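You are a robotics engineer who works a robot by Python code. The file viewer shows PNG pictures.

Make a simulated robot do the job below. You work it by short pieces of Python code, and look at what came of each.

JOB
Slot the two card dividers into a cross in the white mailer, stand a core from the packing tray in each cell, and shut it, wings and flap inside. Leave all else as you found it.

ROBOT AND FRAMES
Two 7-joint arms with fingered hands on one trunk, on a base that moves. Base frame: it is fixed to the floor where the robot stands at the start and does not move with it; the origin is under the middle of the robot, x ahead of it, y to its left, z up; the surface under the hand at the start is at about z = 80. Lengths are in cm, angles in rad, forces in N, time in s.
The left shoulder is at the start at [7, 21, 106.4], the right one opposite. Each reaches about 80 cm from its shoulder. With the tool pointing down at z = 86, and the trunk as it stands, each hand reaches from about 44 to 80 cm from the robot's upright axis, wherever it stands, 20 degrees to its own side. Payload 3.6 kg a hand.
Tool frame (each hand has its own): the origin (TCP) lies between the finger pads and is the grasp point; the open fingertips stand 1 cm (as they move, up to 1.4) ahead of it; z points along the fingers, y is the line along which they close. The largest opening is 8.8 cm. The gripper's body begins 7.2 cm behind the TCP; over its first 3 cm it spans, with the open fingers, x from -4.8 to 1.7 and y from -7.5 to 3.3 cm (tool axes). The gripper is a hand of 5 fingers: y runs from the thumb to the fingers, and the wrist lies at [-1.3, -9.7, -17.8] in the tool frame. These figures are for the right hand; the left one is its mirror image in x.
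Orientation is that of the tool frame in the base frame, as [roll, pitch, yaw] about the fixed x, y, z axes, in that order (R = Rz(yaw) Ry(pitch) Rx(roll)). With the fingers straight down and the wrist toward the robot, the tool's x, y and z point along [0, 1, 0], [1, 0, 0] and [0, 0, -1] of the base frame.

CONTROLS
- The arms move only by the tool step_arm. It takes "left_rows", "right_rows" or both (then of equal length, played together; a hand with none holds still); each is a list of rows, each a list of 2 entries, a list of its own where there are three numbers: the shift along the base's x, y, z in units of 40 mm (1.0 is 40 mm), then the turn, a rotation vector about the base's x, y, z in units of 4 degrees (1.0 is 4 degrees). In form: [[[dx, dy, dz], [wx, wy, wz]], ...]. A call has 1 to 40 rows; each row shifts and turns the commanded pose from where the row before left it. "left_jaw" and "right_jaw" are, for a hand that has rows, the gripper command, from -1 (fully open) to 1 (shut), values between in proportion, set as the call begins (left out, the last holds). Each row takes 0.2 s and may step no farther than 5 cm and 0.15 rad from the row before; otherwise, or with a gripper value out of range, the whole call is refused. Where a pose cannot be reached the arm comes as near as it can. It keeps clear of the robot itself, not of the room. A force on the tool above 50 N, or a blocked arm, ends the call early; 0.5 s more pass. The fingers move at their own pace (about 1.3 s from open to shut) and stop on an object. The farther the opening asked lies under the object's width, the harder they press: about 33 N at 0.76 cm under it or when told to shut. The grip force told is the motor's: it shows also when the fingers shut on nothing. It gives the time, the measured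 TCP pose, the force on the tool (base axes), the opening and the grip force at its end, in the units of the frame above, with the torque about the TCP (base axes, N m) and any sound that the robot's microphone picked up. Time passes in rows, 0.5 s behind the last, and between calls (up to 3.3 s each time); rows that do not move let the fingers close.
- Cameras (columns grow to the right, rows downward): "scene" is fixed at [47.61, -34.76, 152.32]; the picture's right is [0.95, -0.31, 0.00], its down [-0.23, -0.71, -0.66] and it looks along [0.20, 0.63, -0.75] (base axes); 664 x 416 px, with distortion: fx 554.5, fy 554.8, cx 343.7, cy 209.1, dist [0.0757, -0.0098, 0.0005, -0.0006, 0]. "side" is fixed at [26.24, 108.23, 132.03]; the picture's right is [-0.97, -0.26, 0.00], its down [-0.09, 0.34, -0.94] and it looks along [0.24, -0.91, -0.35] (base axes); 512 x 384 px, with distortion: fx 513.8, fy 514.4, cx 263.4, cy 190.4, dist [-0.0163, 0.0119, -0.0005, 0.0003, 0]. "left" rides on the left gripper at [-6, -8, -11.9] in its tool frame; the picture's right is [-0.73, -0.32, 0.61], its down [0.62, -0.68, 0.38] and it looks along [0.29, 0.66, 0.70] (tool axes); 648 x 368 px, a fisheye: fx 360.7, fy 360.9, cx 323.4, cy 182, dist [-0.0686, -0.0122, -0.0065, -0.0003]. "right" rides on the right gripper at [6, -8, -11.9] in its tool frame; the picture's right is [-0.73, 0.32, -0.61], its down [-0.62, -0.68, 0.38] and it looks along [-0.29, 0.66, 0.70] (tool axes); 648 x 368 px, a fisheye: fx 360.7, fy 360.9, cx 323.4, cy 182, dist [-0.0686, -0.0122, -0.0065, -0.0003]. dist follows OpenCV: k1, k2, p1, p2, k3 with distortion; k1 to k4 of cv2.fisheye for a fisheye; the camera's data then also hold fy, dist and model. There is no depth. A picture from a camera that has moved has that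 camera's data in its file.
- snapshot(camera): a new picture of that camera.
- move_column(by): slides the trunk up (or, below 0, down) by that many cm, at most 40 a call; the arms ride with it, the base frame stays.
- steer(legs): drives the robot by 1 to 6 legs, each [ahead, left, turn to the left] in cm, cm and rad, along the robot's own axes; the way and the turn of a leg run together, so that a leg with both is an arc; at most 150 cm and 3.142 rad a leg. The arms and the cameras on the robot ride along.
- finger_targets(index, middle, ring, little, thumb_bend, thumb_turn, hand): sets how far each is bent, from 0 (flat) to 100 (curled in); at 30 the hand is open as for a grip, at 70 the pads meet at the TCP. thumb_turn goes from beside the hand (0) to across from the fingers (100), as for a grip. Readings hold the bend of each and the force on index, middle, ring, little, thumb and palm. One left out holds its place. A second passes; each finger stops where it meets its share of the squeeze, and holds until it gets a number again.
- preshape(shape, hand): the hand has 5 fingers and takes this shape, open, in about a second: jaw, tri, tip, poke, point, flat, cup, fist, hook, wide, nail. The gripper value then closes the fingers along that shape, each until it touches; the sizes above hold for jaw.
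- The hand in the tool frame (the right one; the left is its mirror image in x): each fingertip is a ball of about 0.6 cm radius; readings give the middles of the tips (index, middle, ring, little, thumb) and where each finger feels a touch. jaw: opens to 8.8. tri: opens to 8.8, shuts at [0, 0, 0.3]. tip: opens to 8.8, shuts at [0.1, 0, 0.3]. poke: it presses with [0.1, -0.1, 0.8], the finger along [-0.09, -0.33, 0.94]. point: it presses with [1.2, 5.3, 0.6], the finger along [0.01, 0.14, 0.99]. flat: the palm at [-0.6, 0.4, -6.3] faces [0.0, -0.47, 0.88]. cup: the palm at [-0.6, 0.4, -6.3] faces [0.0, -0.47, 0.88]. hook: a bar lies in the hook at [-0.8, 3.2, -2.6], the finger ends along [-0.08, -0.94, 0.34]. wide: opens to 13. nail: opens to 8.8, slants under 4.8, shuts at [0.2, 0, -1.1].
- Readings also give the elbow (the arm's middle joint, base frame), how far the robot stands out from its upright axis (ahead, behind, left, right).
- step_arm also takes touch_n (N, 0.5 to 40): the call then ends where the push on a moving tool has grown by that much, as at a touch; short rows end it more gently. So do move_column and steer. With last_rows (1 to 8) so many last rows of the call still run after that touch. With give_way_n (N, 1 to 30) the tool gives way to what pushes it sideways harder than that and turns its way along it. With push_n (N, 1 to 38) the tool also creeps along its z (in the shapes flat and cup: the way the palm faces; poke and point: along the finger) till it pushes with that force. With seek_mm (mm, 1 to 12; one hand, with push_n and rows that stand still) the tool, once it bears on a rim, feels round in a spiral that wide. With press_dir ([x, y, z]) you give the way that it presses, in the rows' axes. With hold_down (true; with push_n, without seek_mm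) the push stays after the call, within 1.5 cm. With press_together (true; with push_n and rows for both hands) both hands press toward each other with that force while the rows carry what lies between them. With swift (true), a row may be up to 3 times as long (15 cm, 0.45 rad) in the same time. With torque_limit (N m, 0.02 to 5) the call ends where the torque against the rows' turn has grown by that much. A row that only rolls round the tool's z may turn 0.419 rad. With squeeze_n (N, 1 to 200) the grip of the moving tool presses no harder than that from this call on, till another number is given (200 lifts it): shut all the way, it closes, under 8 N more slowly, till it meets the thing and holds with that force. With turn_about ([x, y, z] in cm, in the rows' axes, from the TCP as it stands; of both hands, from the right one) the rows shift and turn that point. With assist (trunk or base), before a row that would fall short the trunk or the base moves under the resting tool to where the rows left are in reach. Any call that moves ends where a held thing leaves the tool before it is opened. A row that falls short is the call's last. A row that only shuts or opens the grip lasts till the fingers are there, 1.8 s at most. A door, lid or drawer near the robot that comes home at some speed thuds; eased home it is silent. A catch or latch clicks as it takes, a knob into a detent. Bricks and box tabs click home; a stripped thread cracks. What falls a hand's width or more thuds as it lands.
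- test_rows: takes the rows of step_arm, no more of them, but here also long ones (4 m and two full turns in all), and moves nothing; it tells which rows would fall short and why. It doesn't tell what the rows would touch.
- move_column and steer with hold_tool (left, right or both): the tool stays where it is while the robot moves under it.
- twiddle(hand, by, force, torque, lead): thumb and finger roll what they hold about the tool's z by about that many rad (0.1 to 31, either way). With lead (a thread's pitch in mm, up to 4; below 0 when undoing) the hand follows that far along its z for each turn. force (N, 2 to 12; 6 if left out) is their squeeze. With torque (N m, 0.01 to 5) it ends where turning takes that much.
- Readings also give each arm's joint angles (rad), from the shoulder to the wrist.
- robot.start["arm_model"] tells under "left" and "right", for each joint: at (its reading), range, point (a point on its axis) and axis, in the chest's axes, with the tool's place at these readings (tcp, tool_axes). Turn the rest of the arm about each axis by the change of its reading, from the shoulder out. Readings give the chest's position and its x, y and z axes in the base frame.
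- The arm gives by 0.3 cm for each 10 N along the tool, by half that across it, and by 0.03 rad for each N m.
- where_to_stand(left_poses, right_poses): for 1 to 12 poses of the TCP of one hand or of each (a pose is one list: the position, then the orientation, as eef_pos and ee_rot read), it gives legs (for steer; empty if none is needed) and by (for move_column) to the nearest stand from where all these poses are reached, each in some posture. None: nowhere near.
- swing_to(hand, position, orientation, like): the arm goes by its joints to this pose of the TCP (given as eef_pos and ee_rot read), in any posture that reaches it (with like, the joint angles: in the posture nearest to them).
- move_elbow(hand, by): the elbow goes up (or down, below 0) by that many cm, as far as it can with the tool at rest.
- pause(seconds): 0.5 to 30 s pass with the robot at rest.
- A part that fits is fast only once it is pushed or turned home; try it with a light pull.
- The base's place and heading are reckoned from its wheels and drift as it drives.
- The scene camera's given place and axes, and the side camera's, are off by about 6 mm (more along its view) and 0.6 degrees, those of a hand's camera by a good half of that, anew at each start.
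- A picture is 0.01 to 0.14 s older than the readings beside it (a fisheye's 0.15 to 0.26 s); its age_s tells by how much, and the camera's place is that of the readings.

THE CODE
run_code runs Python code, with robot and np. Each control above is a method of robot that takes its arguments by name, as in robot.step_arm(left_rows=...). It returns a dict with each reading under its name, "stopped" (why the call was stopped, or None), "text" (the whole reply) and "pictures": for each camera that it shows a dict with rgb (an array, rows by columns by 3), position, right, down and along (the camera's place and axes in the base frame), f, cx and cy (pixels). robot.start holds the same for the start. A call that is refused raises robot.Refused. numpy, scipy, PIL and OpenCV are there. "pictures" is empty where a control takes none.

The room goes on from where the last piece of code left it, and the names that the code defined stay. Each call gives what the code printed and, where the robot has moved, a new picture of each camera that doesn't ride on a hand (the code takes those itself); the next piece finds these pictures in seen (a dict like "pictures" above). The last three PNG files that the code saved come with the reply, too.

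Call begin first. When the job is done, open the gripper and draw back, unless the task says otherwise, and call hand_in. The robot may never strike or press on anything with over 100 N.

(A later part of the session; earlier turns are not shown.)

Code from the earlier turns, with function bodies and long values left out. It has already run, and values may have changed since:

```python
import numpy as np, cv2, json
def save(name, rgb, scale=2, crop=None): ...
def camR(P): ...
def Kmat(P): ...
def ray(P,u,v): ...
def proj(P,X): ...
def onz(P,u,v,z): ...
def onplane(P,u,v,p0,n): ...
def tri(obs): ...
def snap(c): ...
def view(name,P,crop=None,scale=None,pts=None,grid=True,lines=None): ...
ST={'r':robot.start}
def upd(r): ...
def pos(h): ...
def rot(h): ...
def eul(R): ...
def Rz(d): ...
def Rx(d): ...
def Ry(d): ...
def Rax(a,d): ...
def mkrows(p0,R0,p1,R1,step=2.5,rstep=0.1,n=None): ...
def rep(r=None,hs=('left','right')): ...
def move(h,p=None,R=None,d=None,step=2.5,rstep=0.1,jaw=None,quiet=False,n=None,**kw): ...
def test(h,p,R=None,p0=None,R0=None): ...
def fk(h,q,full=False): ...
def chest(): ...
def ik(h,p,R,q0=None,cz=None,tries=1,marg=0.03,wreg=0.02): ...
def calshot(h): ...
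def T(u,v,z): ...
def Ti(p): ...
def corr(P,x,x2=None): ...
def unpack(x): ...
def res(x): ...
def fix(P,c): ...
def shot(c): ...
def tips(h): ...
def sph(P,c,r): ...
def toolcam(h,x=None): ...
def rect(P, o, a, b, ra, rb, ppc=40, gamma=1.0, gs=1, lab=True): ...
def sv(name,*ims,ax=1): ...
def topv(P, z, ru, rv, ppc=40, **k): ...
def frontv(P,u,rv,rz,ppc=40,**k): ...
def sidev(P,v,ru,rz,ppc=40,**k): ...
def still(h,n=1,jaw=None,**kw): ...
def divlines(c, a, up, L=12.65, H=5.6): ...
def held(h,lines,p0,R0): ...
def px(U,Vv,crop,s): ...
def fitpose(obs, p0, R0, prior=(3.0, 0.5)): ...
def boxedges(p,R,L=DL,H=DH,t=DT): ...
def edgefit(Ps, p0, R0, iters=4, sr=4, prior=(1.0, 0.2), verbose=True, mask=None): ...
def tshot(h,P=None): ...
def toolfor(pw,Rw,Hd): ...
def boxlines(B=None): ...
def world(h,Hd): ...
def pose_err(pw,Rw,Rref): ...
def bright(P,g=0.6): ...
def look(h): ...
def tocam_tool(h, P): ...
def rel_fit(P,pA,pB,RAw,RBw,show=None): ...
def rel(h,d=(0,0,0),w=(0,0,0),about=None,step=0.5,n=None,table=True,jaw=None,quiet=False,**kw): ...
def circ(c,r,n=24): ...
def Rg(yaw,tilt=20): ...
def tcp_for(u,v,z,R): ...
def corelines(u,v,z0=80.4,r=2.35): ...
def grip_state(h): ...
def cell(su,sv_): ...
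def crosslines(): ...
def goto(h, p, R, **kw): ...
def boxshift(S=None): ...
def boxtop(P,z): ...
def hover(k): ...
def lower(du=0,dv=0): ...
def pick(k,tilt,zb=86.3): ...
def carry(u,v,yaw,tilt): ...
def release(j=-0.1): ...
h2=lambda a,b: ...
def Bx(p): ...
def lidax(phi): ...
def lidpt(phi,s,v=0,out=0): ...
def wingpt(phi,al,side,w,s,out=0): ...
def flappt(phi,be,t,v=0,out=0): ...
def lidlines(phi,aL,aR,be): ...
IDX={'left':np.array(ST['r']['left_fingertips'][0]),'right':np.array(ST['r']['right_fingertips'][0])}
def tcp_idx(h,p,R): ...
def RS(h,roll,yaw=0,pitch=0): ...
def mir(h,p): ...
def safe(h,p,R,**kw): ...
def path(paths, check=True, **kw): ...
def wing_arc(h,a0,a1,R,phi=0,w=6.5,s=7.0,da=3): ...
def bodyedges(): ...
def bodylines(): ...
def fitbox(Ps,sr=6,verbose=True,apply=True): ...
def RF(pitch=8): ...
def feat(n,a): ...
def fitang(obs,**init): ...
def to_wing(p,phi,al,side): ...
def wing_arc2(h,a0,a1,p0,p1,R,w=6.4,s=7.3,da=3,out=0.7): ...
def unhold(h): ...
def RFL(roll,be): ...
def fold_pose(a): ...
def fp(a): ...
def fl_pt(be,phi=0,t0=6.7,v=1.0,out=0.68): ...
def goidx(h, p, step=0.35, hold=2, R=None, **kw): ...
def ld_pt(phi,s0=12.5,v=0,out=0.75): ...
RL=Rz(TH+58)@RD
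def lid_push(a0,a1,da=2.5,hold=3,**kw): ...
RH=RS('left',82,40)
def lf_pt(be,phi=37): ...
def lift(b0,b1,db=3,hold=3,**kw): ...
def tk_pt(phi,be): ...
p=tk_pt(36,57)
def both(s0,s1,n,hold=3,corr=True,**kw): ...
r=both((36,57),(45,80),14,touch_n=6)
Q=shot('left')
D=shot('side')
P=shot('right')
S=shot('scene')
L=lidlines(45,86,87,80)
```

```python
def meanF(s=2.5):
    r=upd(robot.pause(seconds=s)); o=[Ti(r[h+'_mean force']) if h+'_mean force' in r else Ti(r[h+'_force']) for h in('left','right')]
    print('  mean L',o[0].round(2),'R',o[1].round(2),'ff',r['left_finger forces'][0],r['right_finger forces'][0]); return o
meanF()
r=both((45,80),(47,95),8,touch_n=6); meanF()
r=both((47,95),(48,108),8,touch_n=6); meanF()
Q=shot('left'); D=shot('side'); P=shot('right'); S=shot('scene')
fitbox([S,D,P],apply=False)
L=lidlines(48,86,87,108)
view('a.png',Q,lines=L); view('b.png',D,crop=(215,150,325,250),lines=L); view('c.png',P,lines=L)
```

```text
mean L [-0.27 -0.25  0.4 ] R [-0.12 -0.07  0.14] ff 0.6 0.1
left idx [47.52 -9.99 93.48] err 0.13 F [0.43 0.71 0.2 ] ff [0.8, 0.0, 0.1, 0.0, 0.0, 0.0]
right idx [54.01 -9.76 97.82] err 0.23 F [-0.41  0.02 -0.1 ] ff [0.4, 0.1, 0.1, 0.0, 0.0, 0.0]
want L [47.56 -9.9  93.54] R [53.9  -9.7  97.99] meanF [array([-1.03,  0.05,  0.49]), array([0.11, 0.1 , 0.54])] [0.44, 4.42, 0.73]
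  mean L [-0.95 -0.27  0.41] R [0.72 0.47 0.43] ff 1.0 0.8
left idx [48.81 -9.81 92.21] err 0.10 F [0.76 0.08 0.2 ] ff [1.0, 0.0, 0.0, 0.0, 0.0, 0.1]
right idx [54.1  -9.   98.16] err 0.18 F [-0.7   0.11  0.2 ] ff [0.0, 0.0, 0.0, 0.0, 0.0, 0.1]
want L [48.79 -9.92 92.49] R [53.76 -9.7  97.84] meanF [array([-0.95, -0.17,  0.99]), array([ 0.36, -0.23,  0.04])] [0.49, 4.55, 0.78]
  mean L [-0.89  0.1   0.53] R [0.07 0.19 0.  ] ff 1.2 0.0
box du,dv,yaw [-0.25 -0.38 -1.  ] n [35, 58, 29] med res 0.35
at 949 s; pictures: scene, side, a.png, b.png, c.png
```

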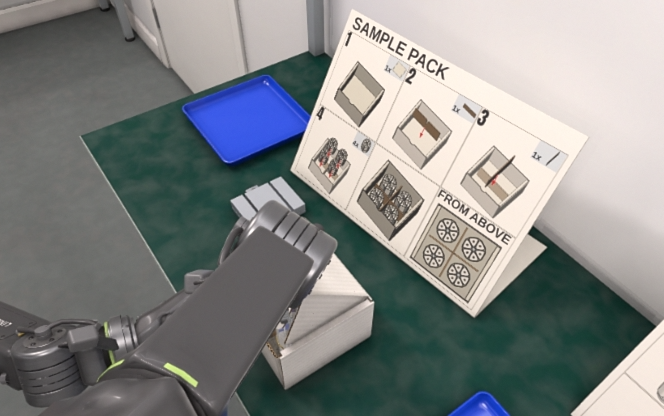

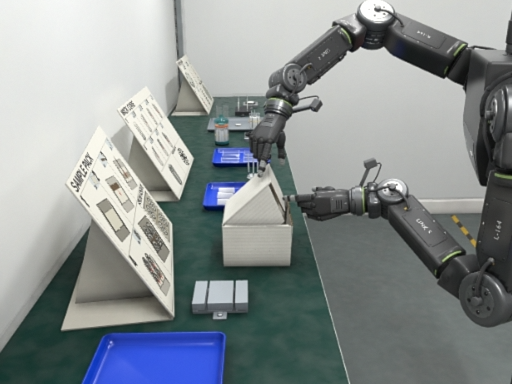

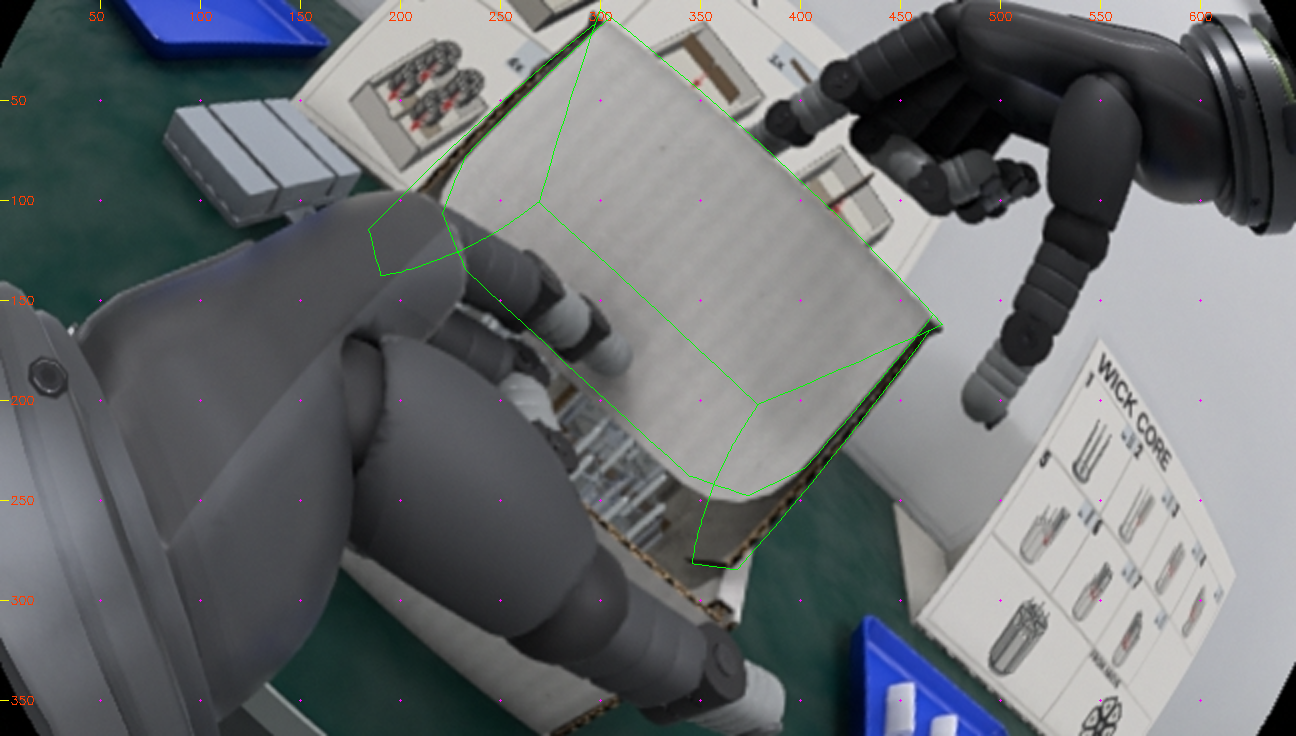

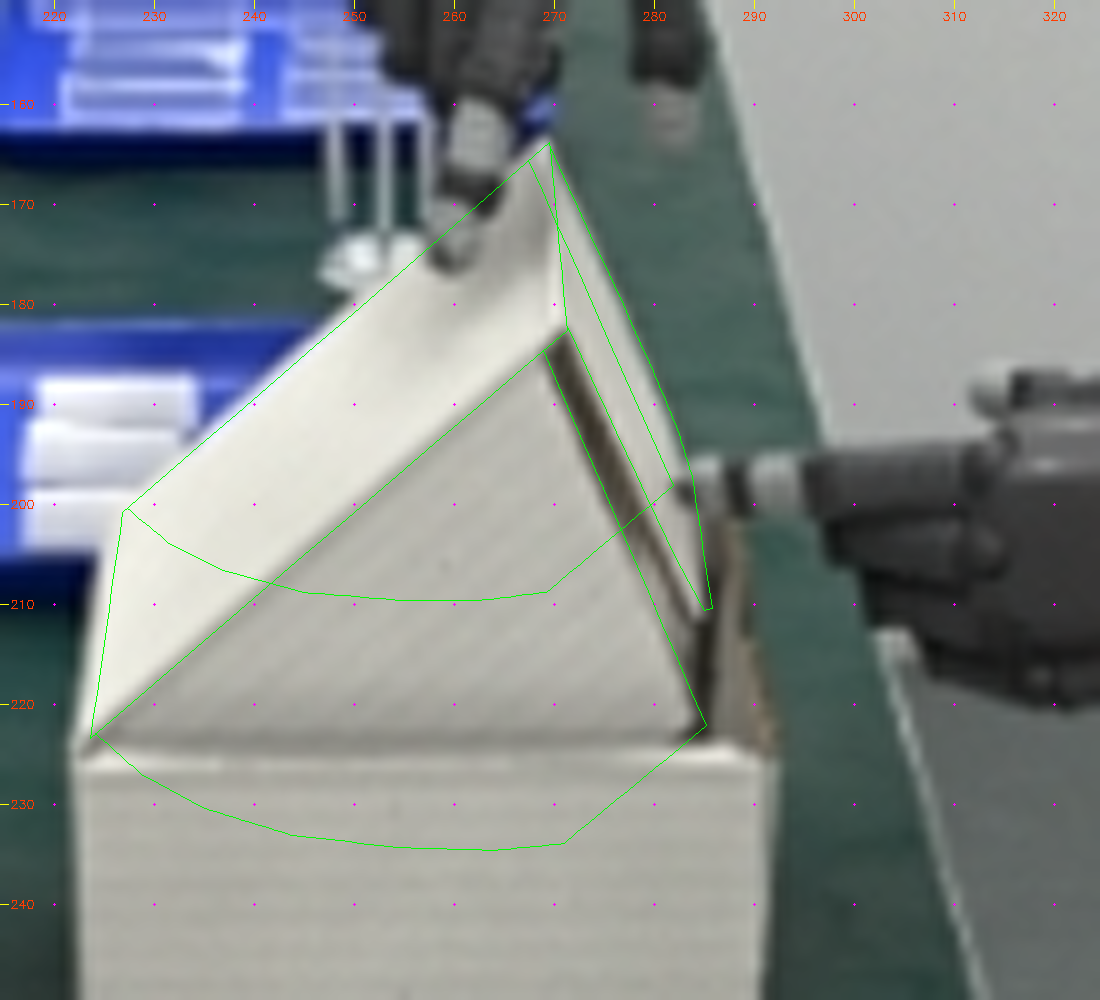

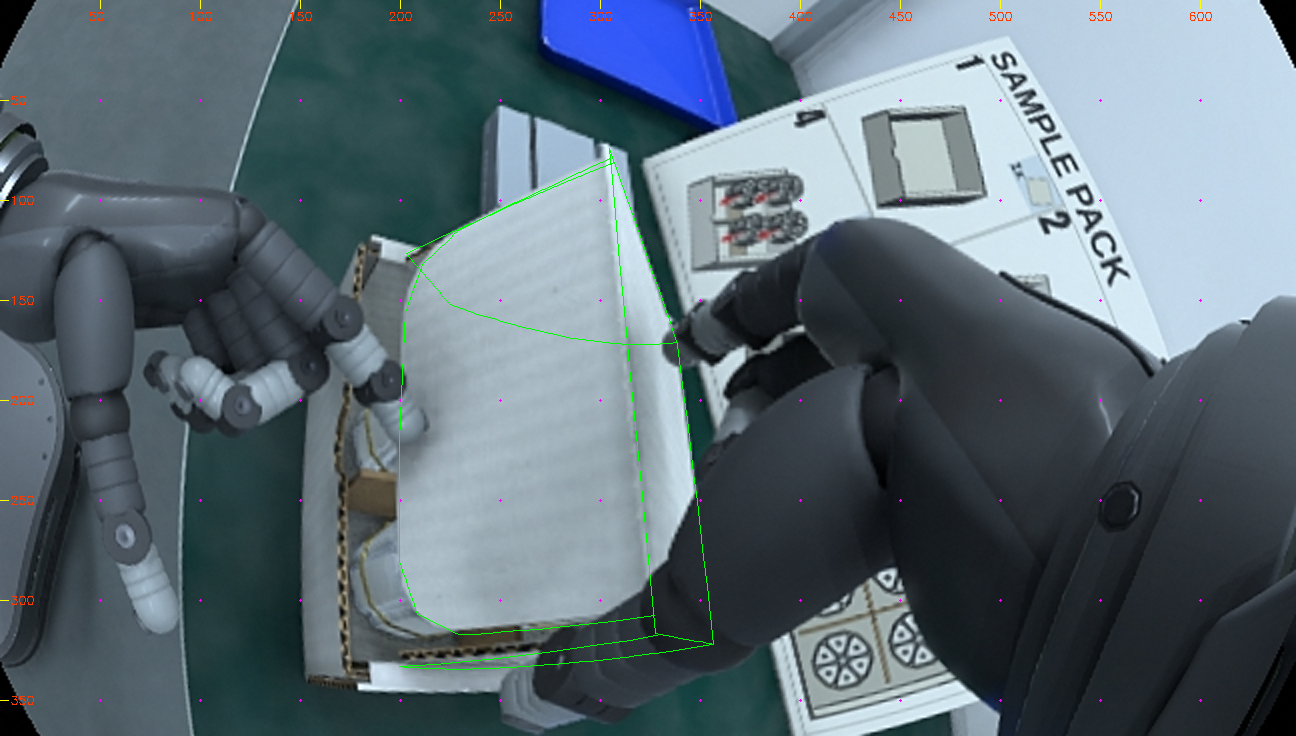

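```python
r=both((48,108),(52.5,108.5),5,touch_n=4); meanF(1)
D=shot('side'); P=shot('right')
view('a.png',P,crop=(100,80,330,368),lines=lidlines(52.5,None,None,108.5))
r=both((52.5,108.5),(57,108.5),5,touch_n=3); meanF(1)
Q=shot('left'); D=shot('side'); P=shot('right'); S=shot('scene')
view('b.png',Q,crop=(150,20,520,368)); view('c.png',P,crop=(100,80,400,368))
```

```text
left idx [49.25 -9.08 91.39] err 0.17 F [-1.09 -0.5   0.7 ] ff [1.2, 0.1, 0.0, 0.0, 0.0, 0.0]
right idx [53.31 -9.89 97.27] err 0.17 F [ 0.49 -0.46  1.2 ] ff [1.1, 0.1, 0.0, 0.0, 0.0, 0.1]
want L [48.65 -9.91 91.45] R [53.15 -9.69 97.12] meanF [array([-1.02, -0.27,  0.17]), array([0.71, 0.09, 0.46])] [0.39, 5.75, 0.44]
  mean L [-0.9  -0.02  0.17] R [ 0.53 -0.07  0.94] ff 0.8 0.7
left idx [ 47.91 -10.64  90.48] err 0.17 F [-0.77  0.23 -0.3 ] ff [0.4, 0.0, 0.1, 0.0, 0.0, 0.1]
right idx [53.3  -8.78 96.58] err 0.17 F [ 0.83 -1.4   0.6 ] ff [0.4, 0.0, 0.1, 0.0, 0.1, 0.0]
want L [48.53 -9.91 90.43] R [52.6  -9.68 96.36] meanF [array([-0.47, -0.12,  0.1 ]), array([ 0.12, -0.19,  0.51])] [0.4, 4.24, 0.72]
  mean L [-0.64  0.27  0.37] R [ 0.39 -0.13  0.26] ff 0.5 0.5
at 966 s; pictures: scene, side, a.png, b.png, c.png
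```

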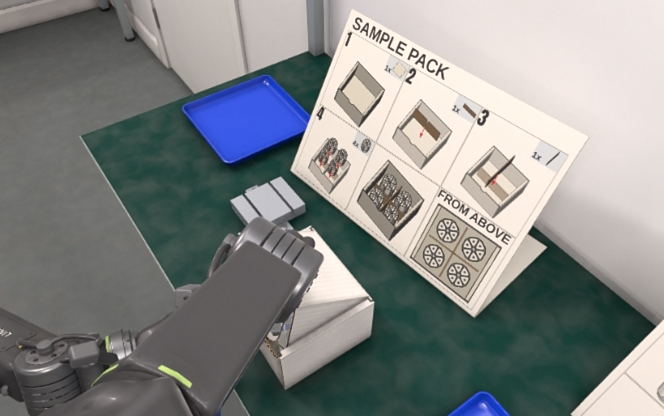

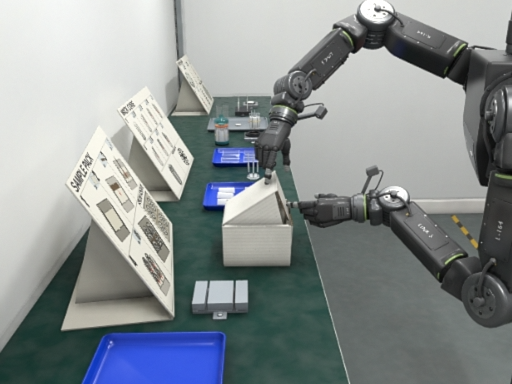

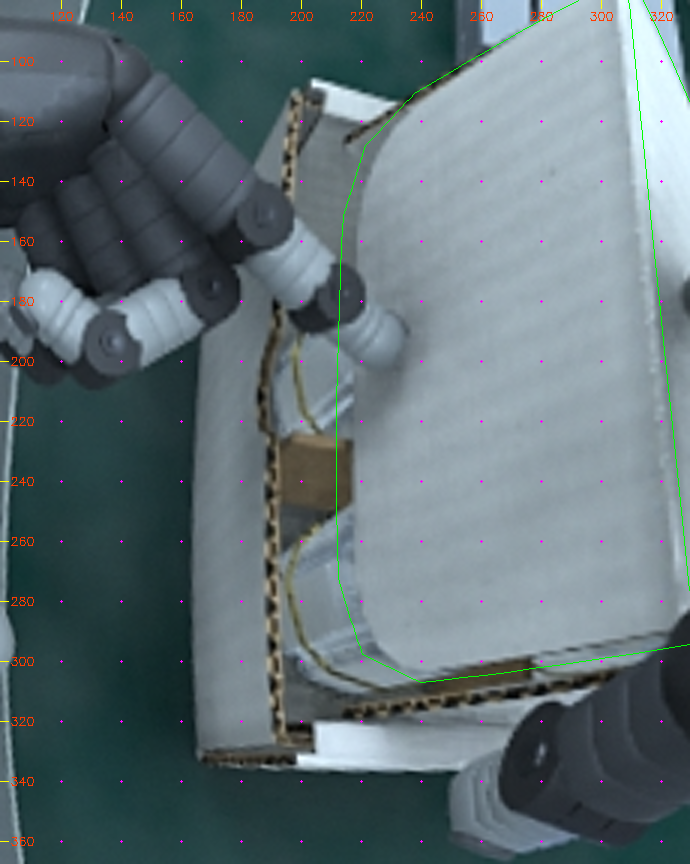

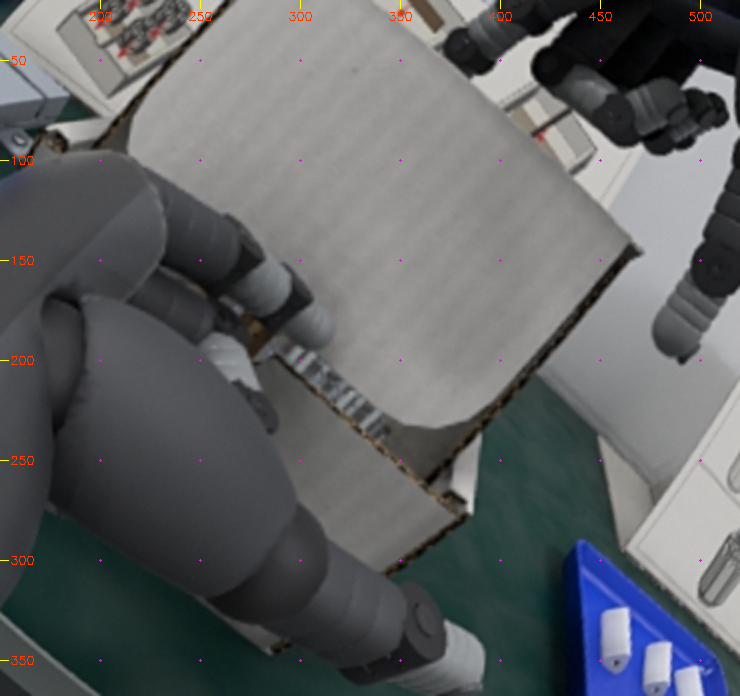

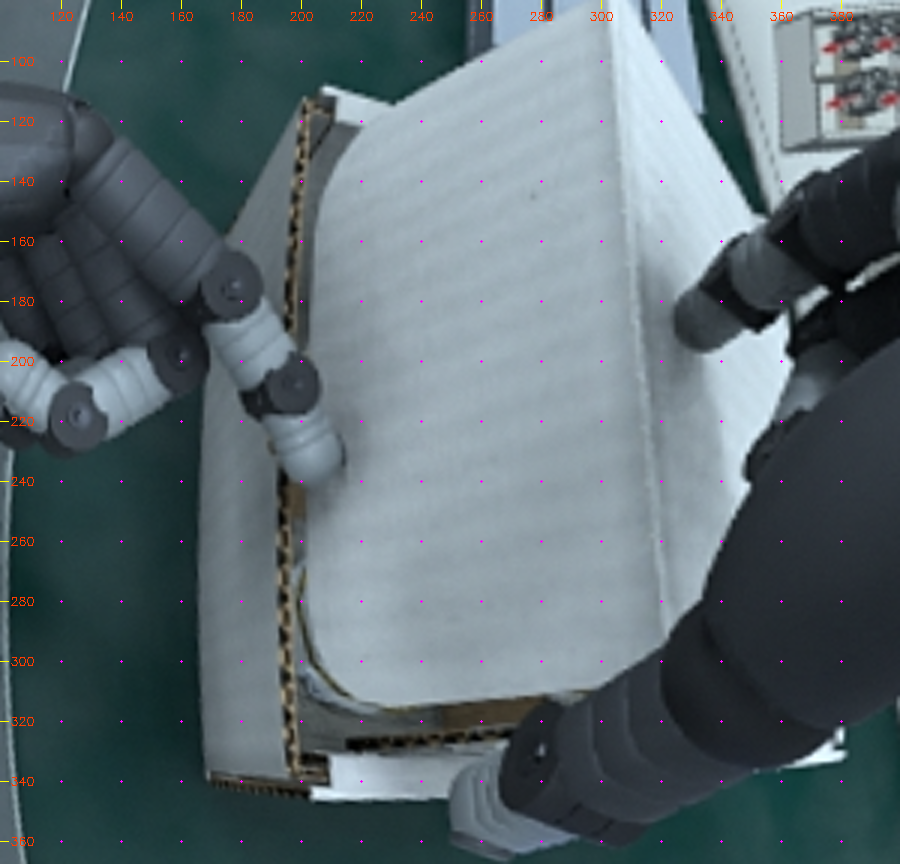

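```python
print(Ti(tips('left')[0]),Ti(tips('right')[0]))
rel('left',(0.6,0,0.15),n=3,quiet=True)
P=look('right'); print(Ti(tips('left')[0]),Ti(tips('right')[0]))
view('a.png',P,crop=(100,80,400,368))
d=ld_pt(62)-ld_pt(57)
r=rel('right',d,n=6,touch_n=2.5); meanF(1)
print(Ti(tips('left')[0]),Ti(tips('right')[0]))
Q=shot('left'); D=shot('side'); P=shot('right'); S=shot('scene')
view('b.png',Q,crop=(150,20,520,368)); view('c.png',P,crop=(100,80,400,368))
```

```text
[ 47.76 -10.81  90.48] [53.18 -8.87 96.53]
[ 48.69 -10.52  90.61] [52.81 -9.63 96.29]
rel right [ 50.03 -13.18  95.92] F [ 1.12  0.6  -0.2 ] stop: None []
  mean L [-1.85 -0.38  0.1 ] R [0.62 0.04 0.68] ff 1.4 0.5
[49.27 -9.76 90.42] [52.15 -9.78 95.55]
at 978 s; pictures: scene, side, a.png, b.png, c.png
```

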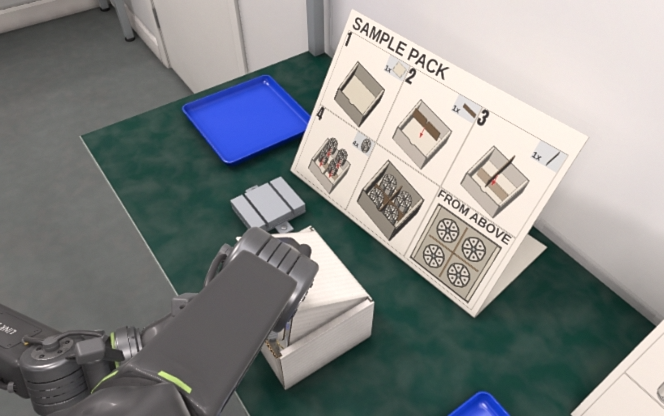

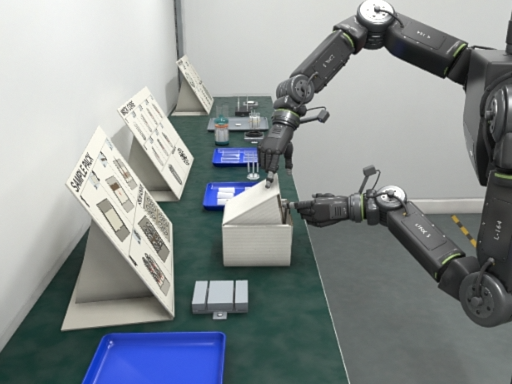

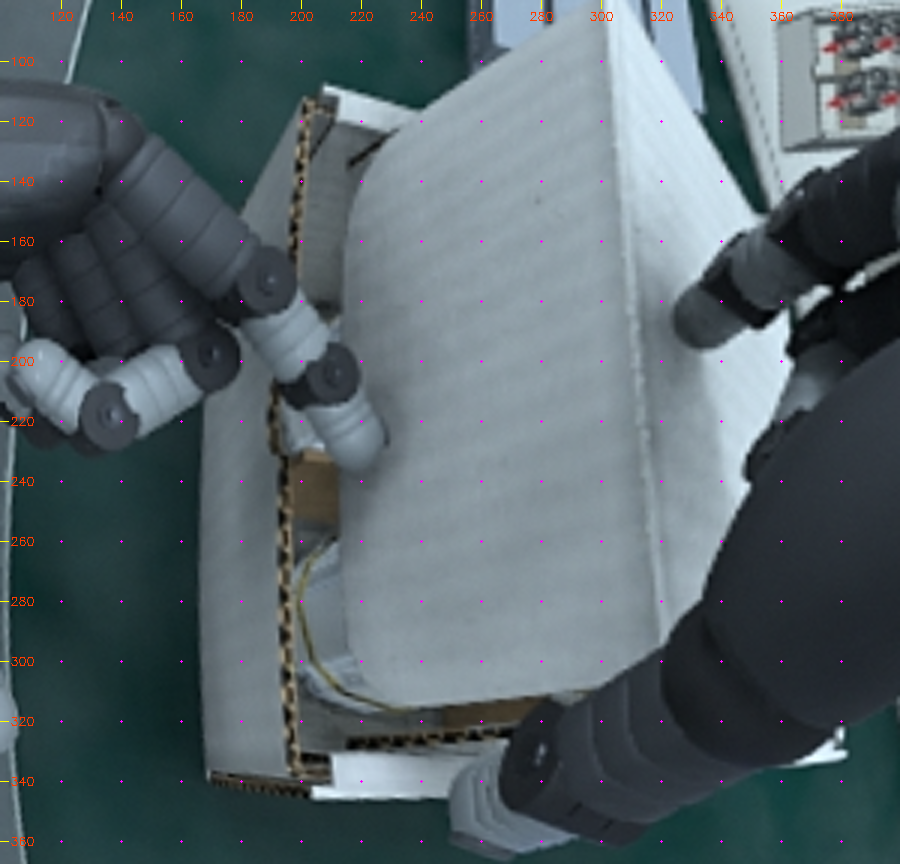

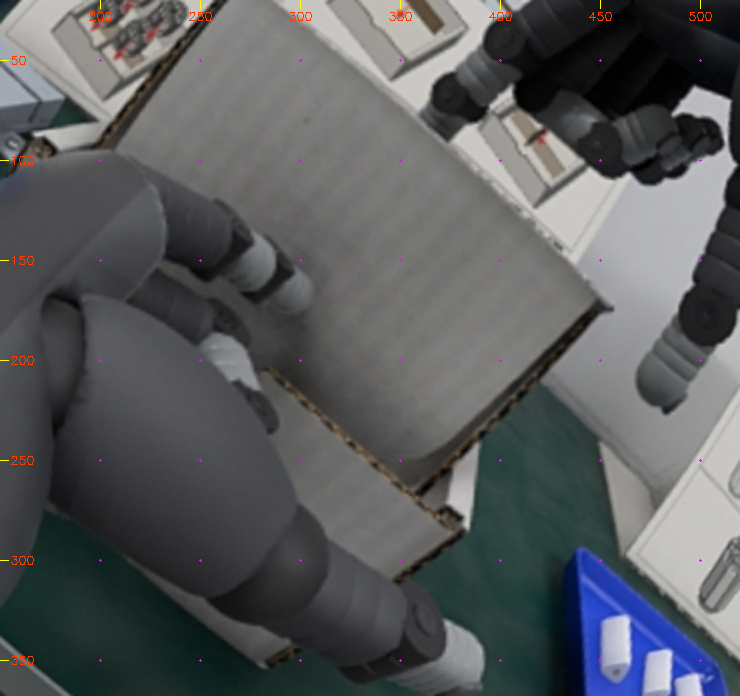

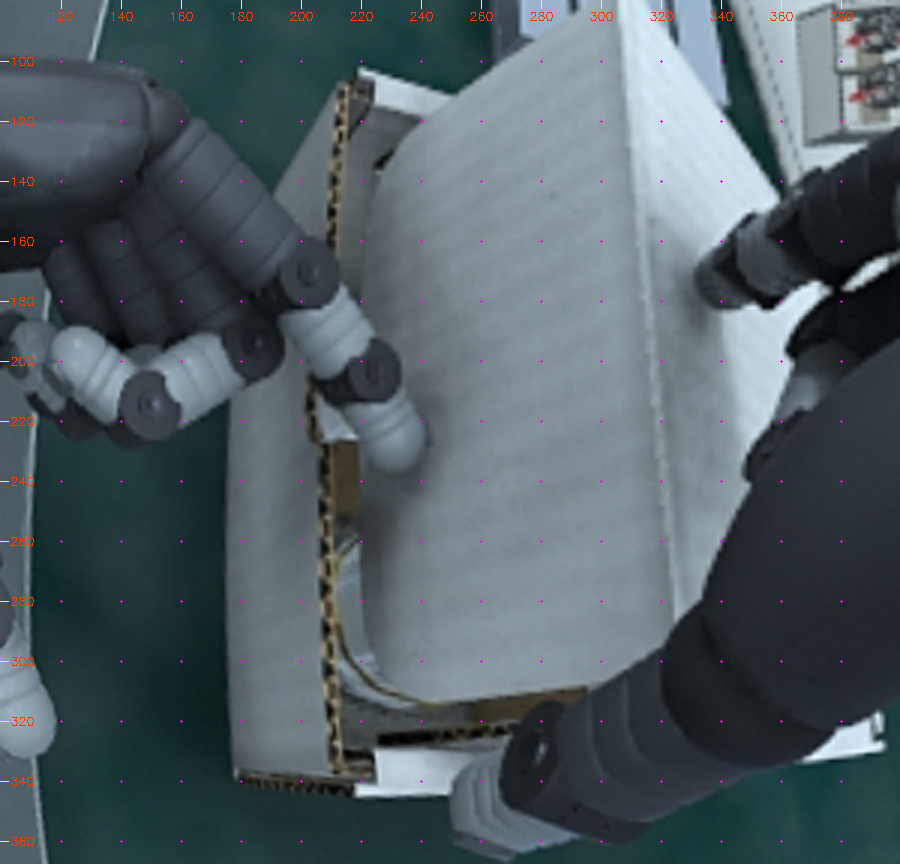

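```python
rel('left',(-3.5,0.5,0.5),step=0.5,quiet=True); meanF(1)
Q=shot('left'); D=shot('side'); P=shot('right'); S=shot('scene')
print(Ti(tips('left')[0]),Ti(tips('right')[0]))
fitbox([S,D,P])
L=lidlines(60,86,87,106)
view('a.png',Q,crop=(150,20,520,368)); view('b.png',P,crop=(100,80,400,368)); view('c.png',D,crop=(215,150,325,250),lines=L)
```

```text
mean L [-0.18 -0.05 -0.13] R [ 0.28 -0.17  0.45] ff 0.0 0.2
[45.51 -9.59 90.9 ] [52.76 -8.99 95.75]
box du,dv,yaw [-0.16 -0.28 -1.1 ] n [38, 59, 36] med res 0.31
at 986 s; pictures: scene, side, a.png, b.png, c.png
```

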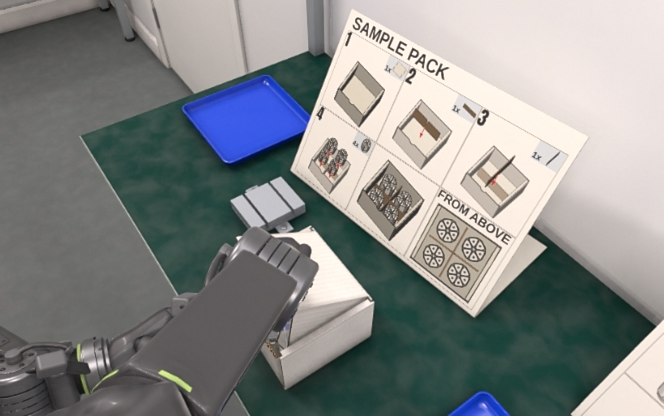

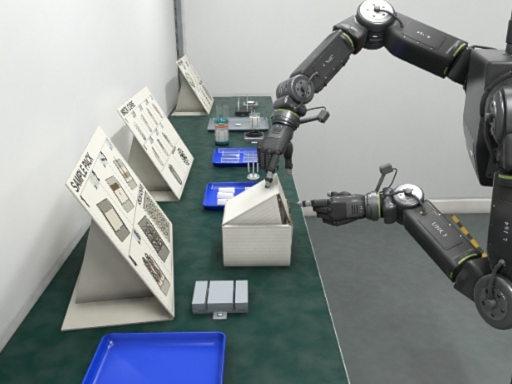

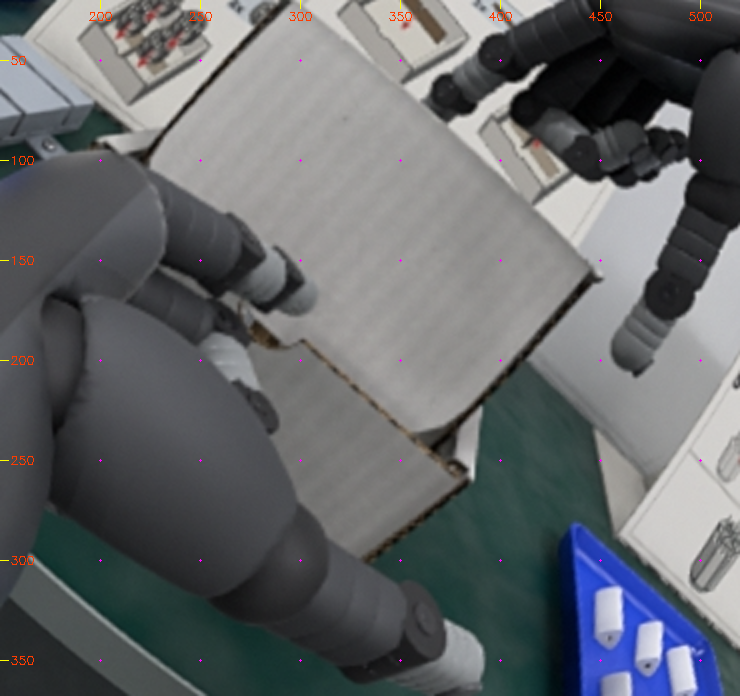

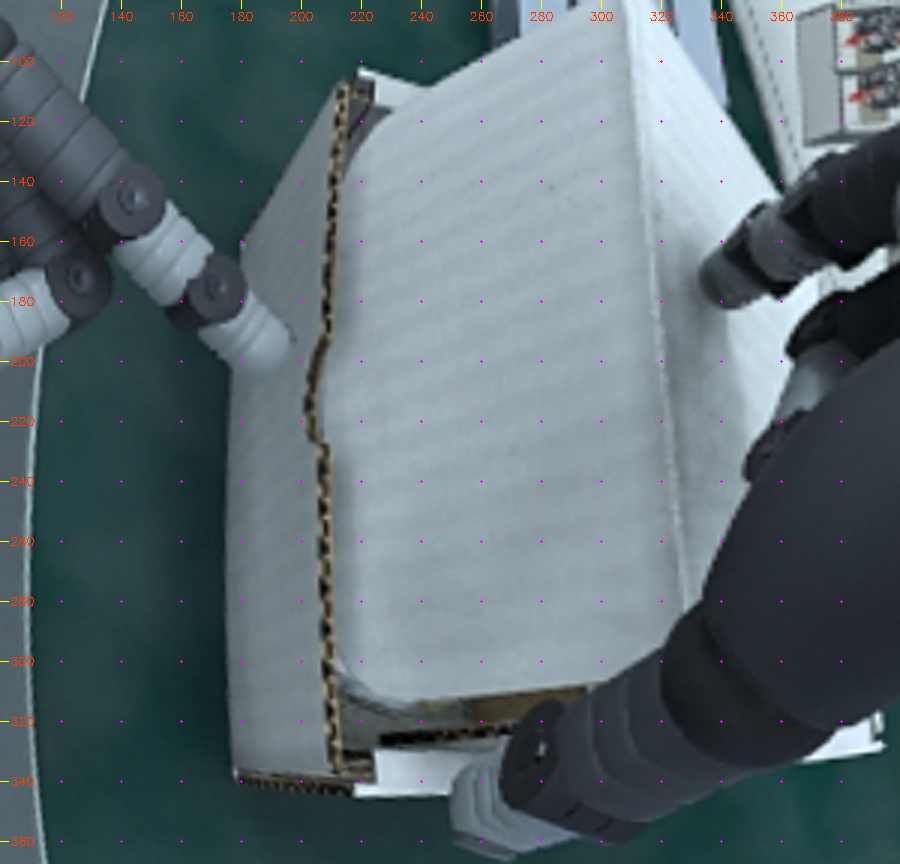

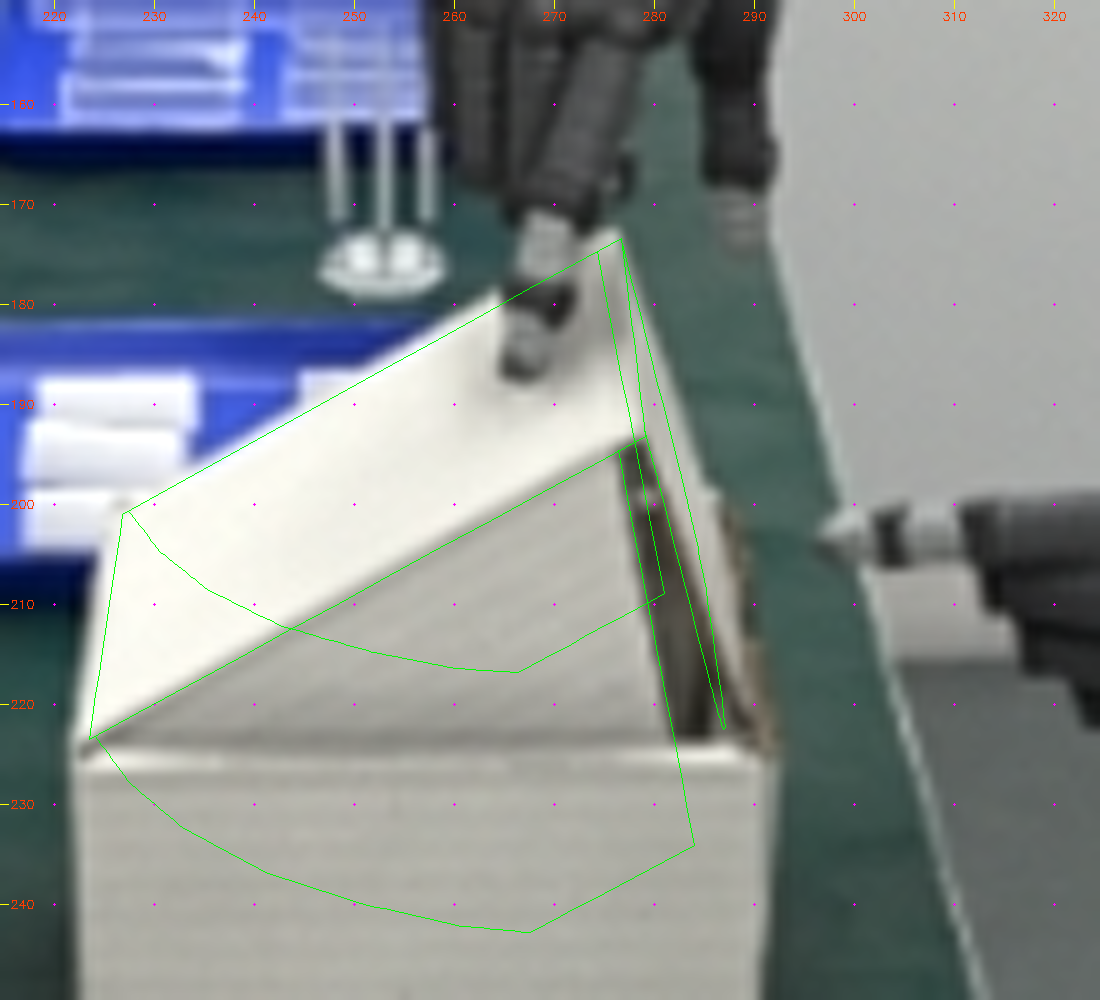

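```python
safe('left',pos('left')+T(-0.5,5,2),RH,step=1.2)
for a0,a1 in((62,67),(67,72),(72,77),(77,82)):
    r=lid_push(a0,a1,da=1.5,touch_n=3)
    if r['stopped'] or r['right_finger forces'][0]>3: break
Q=shot('left'); D=shot('side'); P=shot('right'); S=shot('scene')
L=lidlines(a1,None,None,None)
view('a.png',Q); view('b.png',P,crop=(100,50,450,368)); view('c.png',D,crop=(215,170,325,270),lines=L)
```

```text
right idx [ 51.03 -10.09  94.43] err 0.16 F [-0.38  1.16  1.4 ] ff [1.3, 0.0, 0.1, 0.0, 0.0, 0.0]
mean F [0.79 0.6  0.8 ] left ff [0.1, 0.0, 0.0, 0.0, 0.0, 0.0] touch [[0.29, 4.22, 0.89], None, None, None, None]
right idx [ 50.92 -10.11  93.41] err 0.13 F [0.35 0.1  0.3 ] ff [0.4, 0.0, 0.1, 0.0, 0.0, 0.0]
mean F [-0.03 -0.25  0.84] left ff [0.0, 0.0, 0.1, 0.1, 0.0, 0.0] touch [[0.13, 4.16, 0.84], None, None, None, None]
right idx [ 50.51 -10.38  92.29] err 0.07 F [ 0.79 -0.14  0.9 ] ff [1.1, 0.0, 0.0, 0.1, 0.0, 0.0]
mean F [0.34 0.09 0.77] left ff [0.0, 0.0, 0.0, 0.0, 0.0, 0.1] touch [[0.29, 4.25, 0.92], None, None, None, None]
right idx [ 50.26 -10.25  91.36] err 0.09 F [0.35 0.1  1.2 ] ff [0.9, 0.0, 0.1, 0.0, 0.0, 0.0]
mean F [0.38 0.06 0.89] left ff [0.1, 0.0, 0.1, 0.0, 0.0, 0.0] touch [[0.11, 4.07, 0.92], None, None, None, None]
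at 1004 s; pictures: scene, side, a.png, b.png, c.png
```

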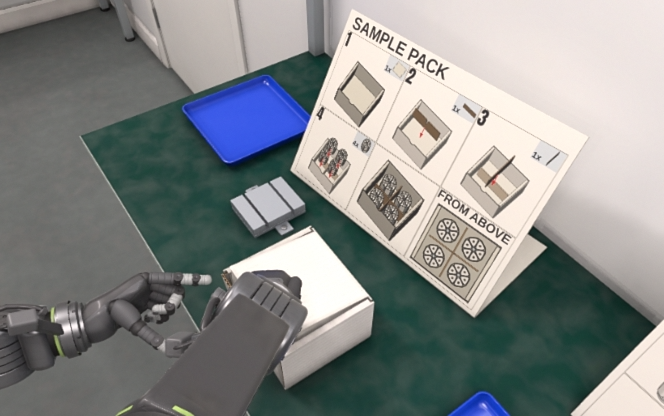

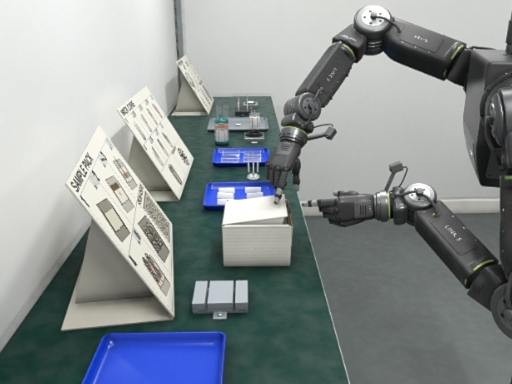

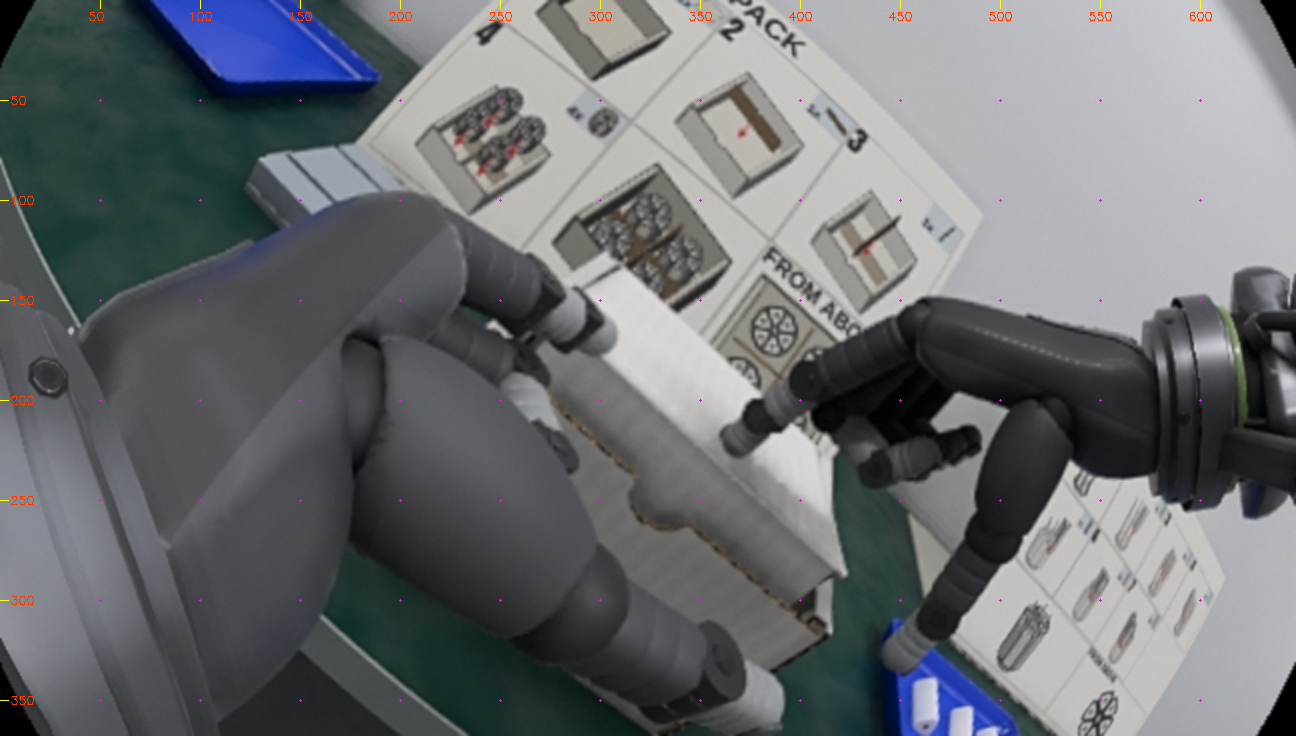

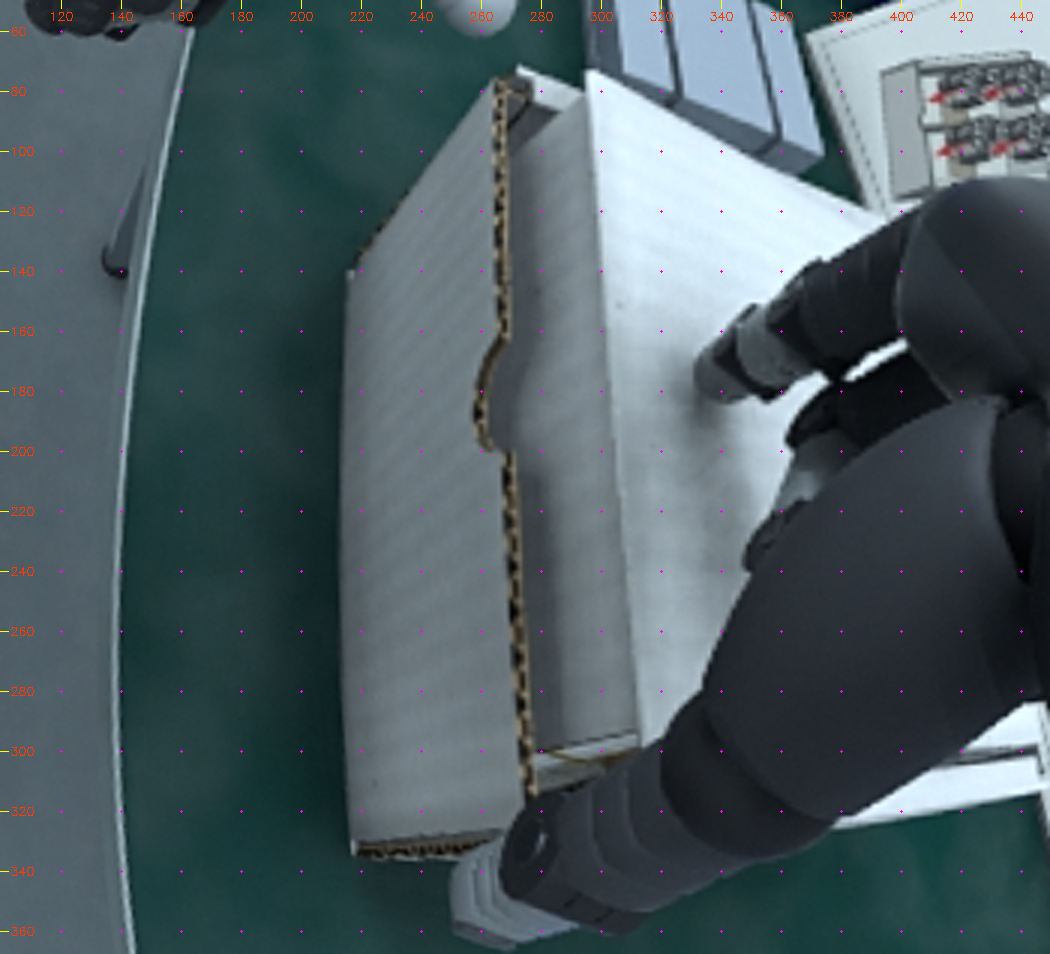

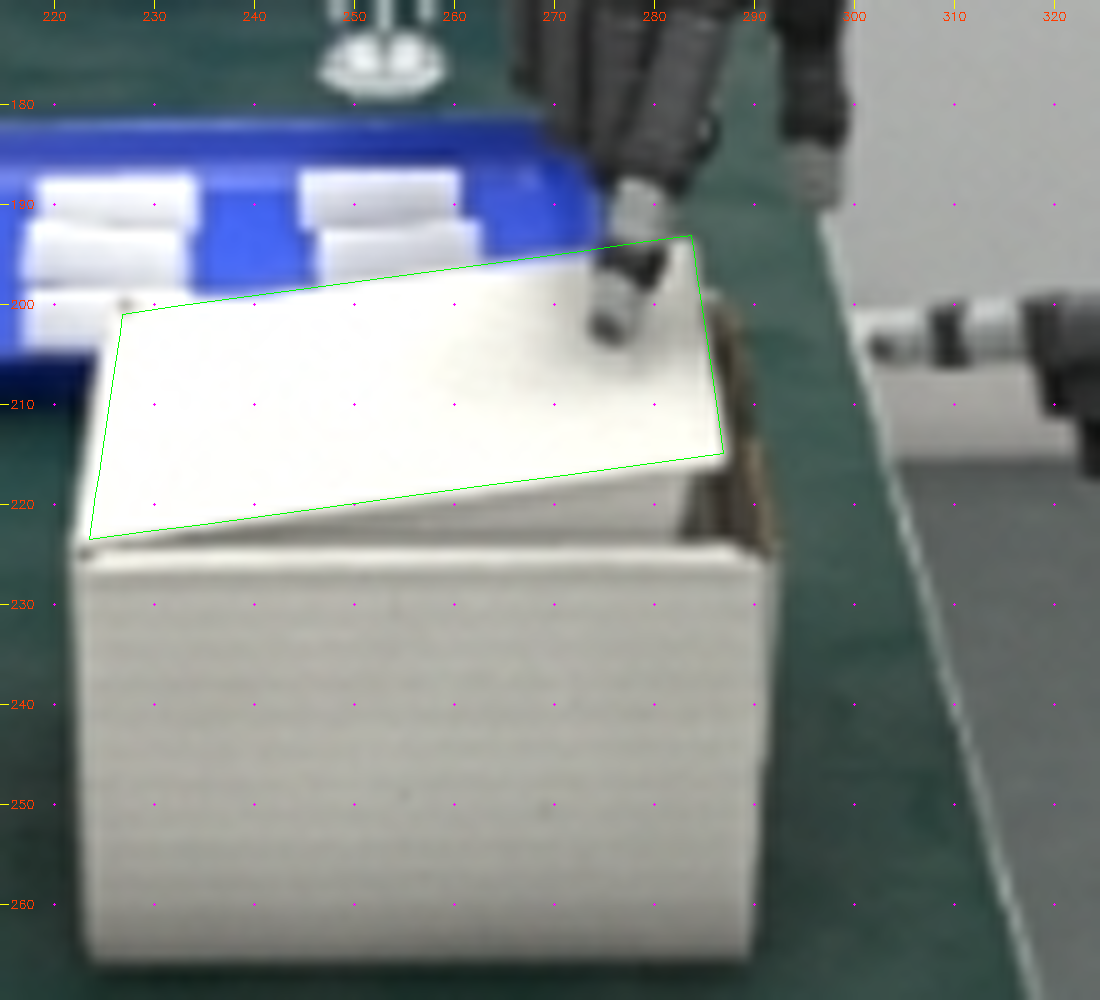

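```python
for a0,a1 in((82,86),(86,89),(89,91),(91,92.5)):
    r=lid_push(a0,a1,da=1,touch_n=3)
    if r['stopped'] or r['right_finger forces'][0]>3: break
print(r['text'][:300])
Q=shot('left'); D=shot('side'); P=shot('right'); S=shot('scene')
L=lidlines(90,None,None,None)
view('a.png',Q,crop=(200,100,520,368)); view('b.png',P,crop=(150,50,450,368)); view('c.png',D,crop=(215,170,325,270),lines=L)
```

```text
right idx [50.75 -9.52 90.92] err 0.07 F [ 0.42 -0.34  0.  ] ff [0.9, 0.0, 0.1, 0.0, 0.0, 0.0]
mean F [ 0.43 -0.6   1.08] left ff [0.0, 0.0, 0.0, 0.1, 0.0, 0.1] touch [[0.03, 4.91, 0.77], None, None, None, None]
right idx [50.26 -9.62 90.18] err 0.14 F [1.22 0.57 1.4 ] ff [0.8, 0.0, 0.0, 0.1, 0.0, 0.0]
mean F [0.46 0.09 0.68] left ff [0.1, 0.1, 0.0, 0.0, 0.0, 0.0] touch [[0.12, 4.83, 0.74], None, None, None, None]
right idx [50.59 -9.8  89.84] err 0.12 F [-0.14  1.93  0.7 ] ff [0.8, 0.1, 0.0, 0.0, 0.1, 0.0]
mean F [-0.25  0.45  0.65] left ff [0.0, 0.0, 0.0, 0.0, 0.0, 0.0] touch [[0.02, 4.77, 0.66], None, None, None, None]
right idx [50.58 -9.71 89.47] err 0.08 F [ 0.79 -0.14 -0.3 ] ff [0.4, 0.0, 0.0, 0.0, 0.0, 0.1]
mean F [-0.16 -0.1   0.68] left ff [0.0, 0.0, 0.0, 0.0, 0.0, 0.0] touch [[-0.08, 4.95, 0.66], None, None, None, None]
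clock: 1014.8
left_eef_pos: [41.54, 4.91, 93.08]
left_ee_rot: [3.113, 1.437, 2.539]
left_force: [0.5, 0.3, 0.2]
left_mean force: [0.01, -0.01, -0.05]
left_wrist_torque: [0.02, 0.02, -0.01]
left_opening: 8.31
left_grip_force: 0.0
left_shape: tip
left_bend: [30.0, 93.0, 95.0, 96.0, 34.0, 98.0]
left_fi
at 1018 s; pictures: scene, side, a.png, b.png, c.png
```

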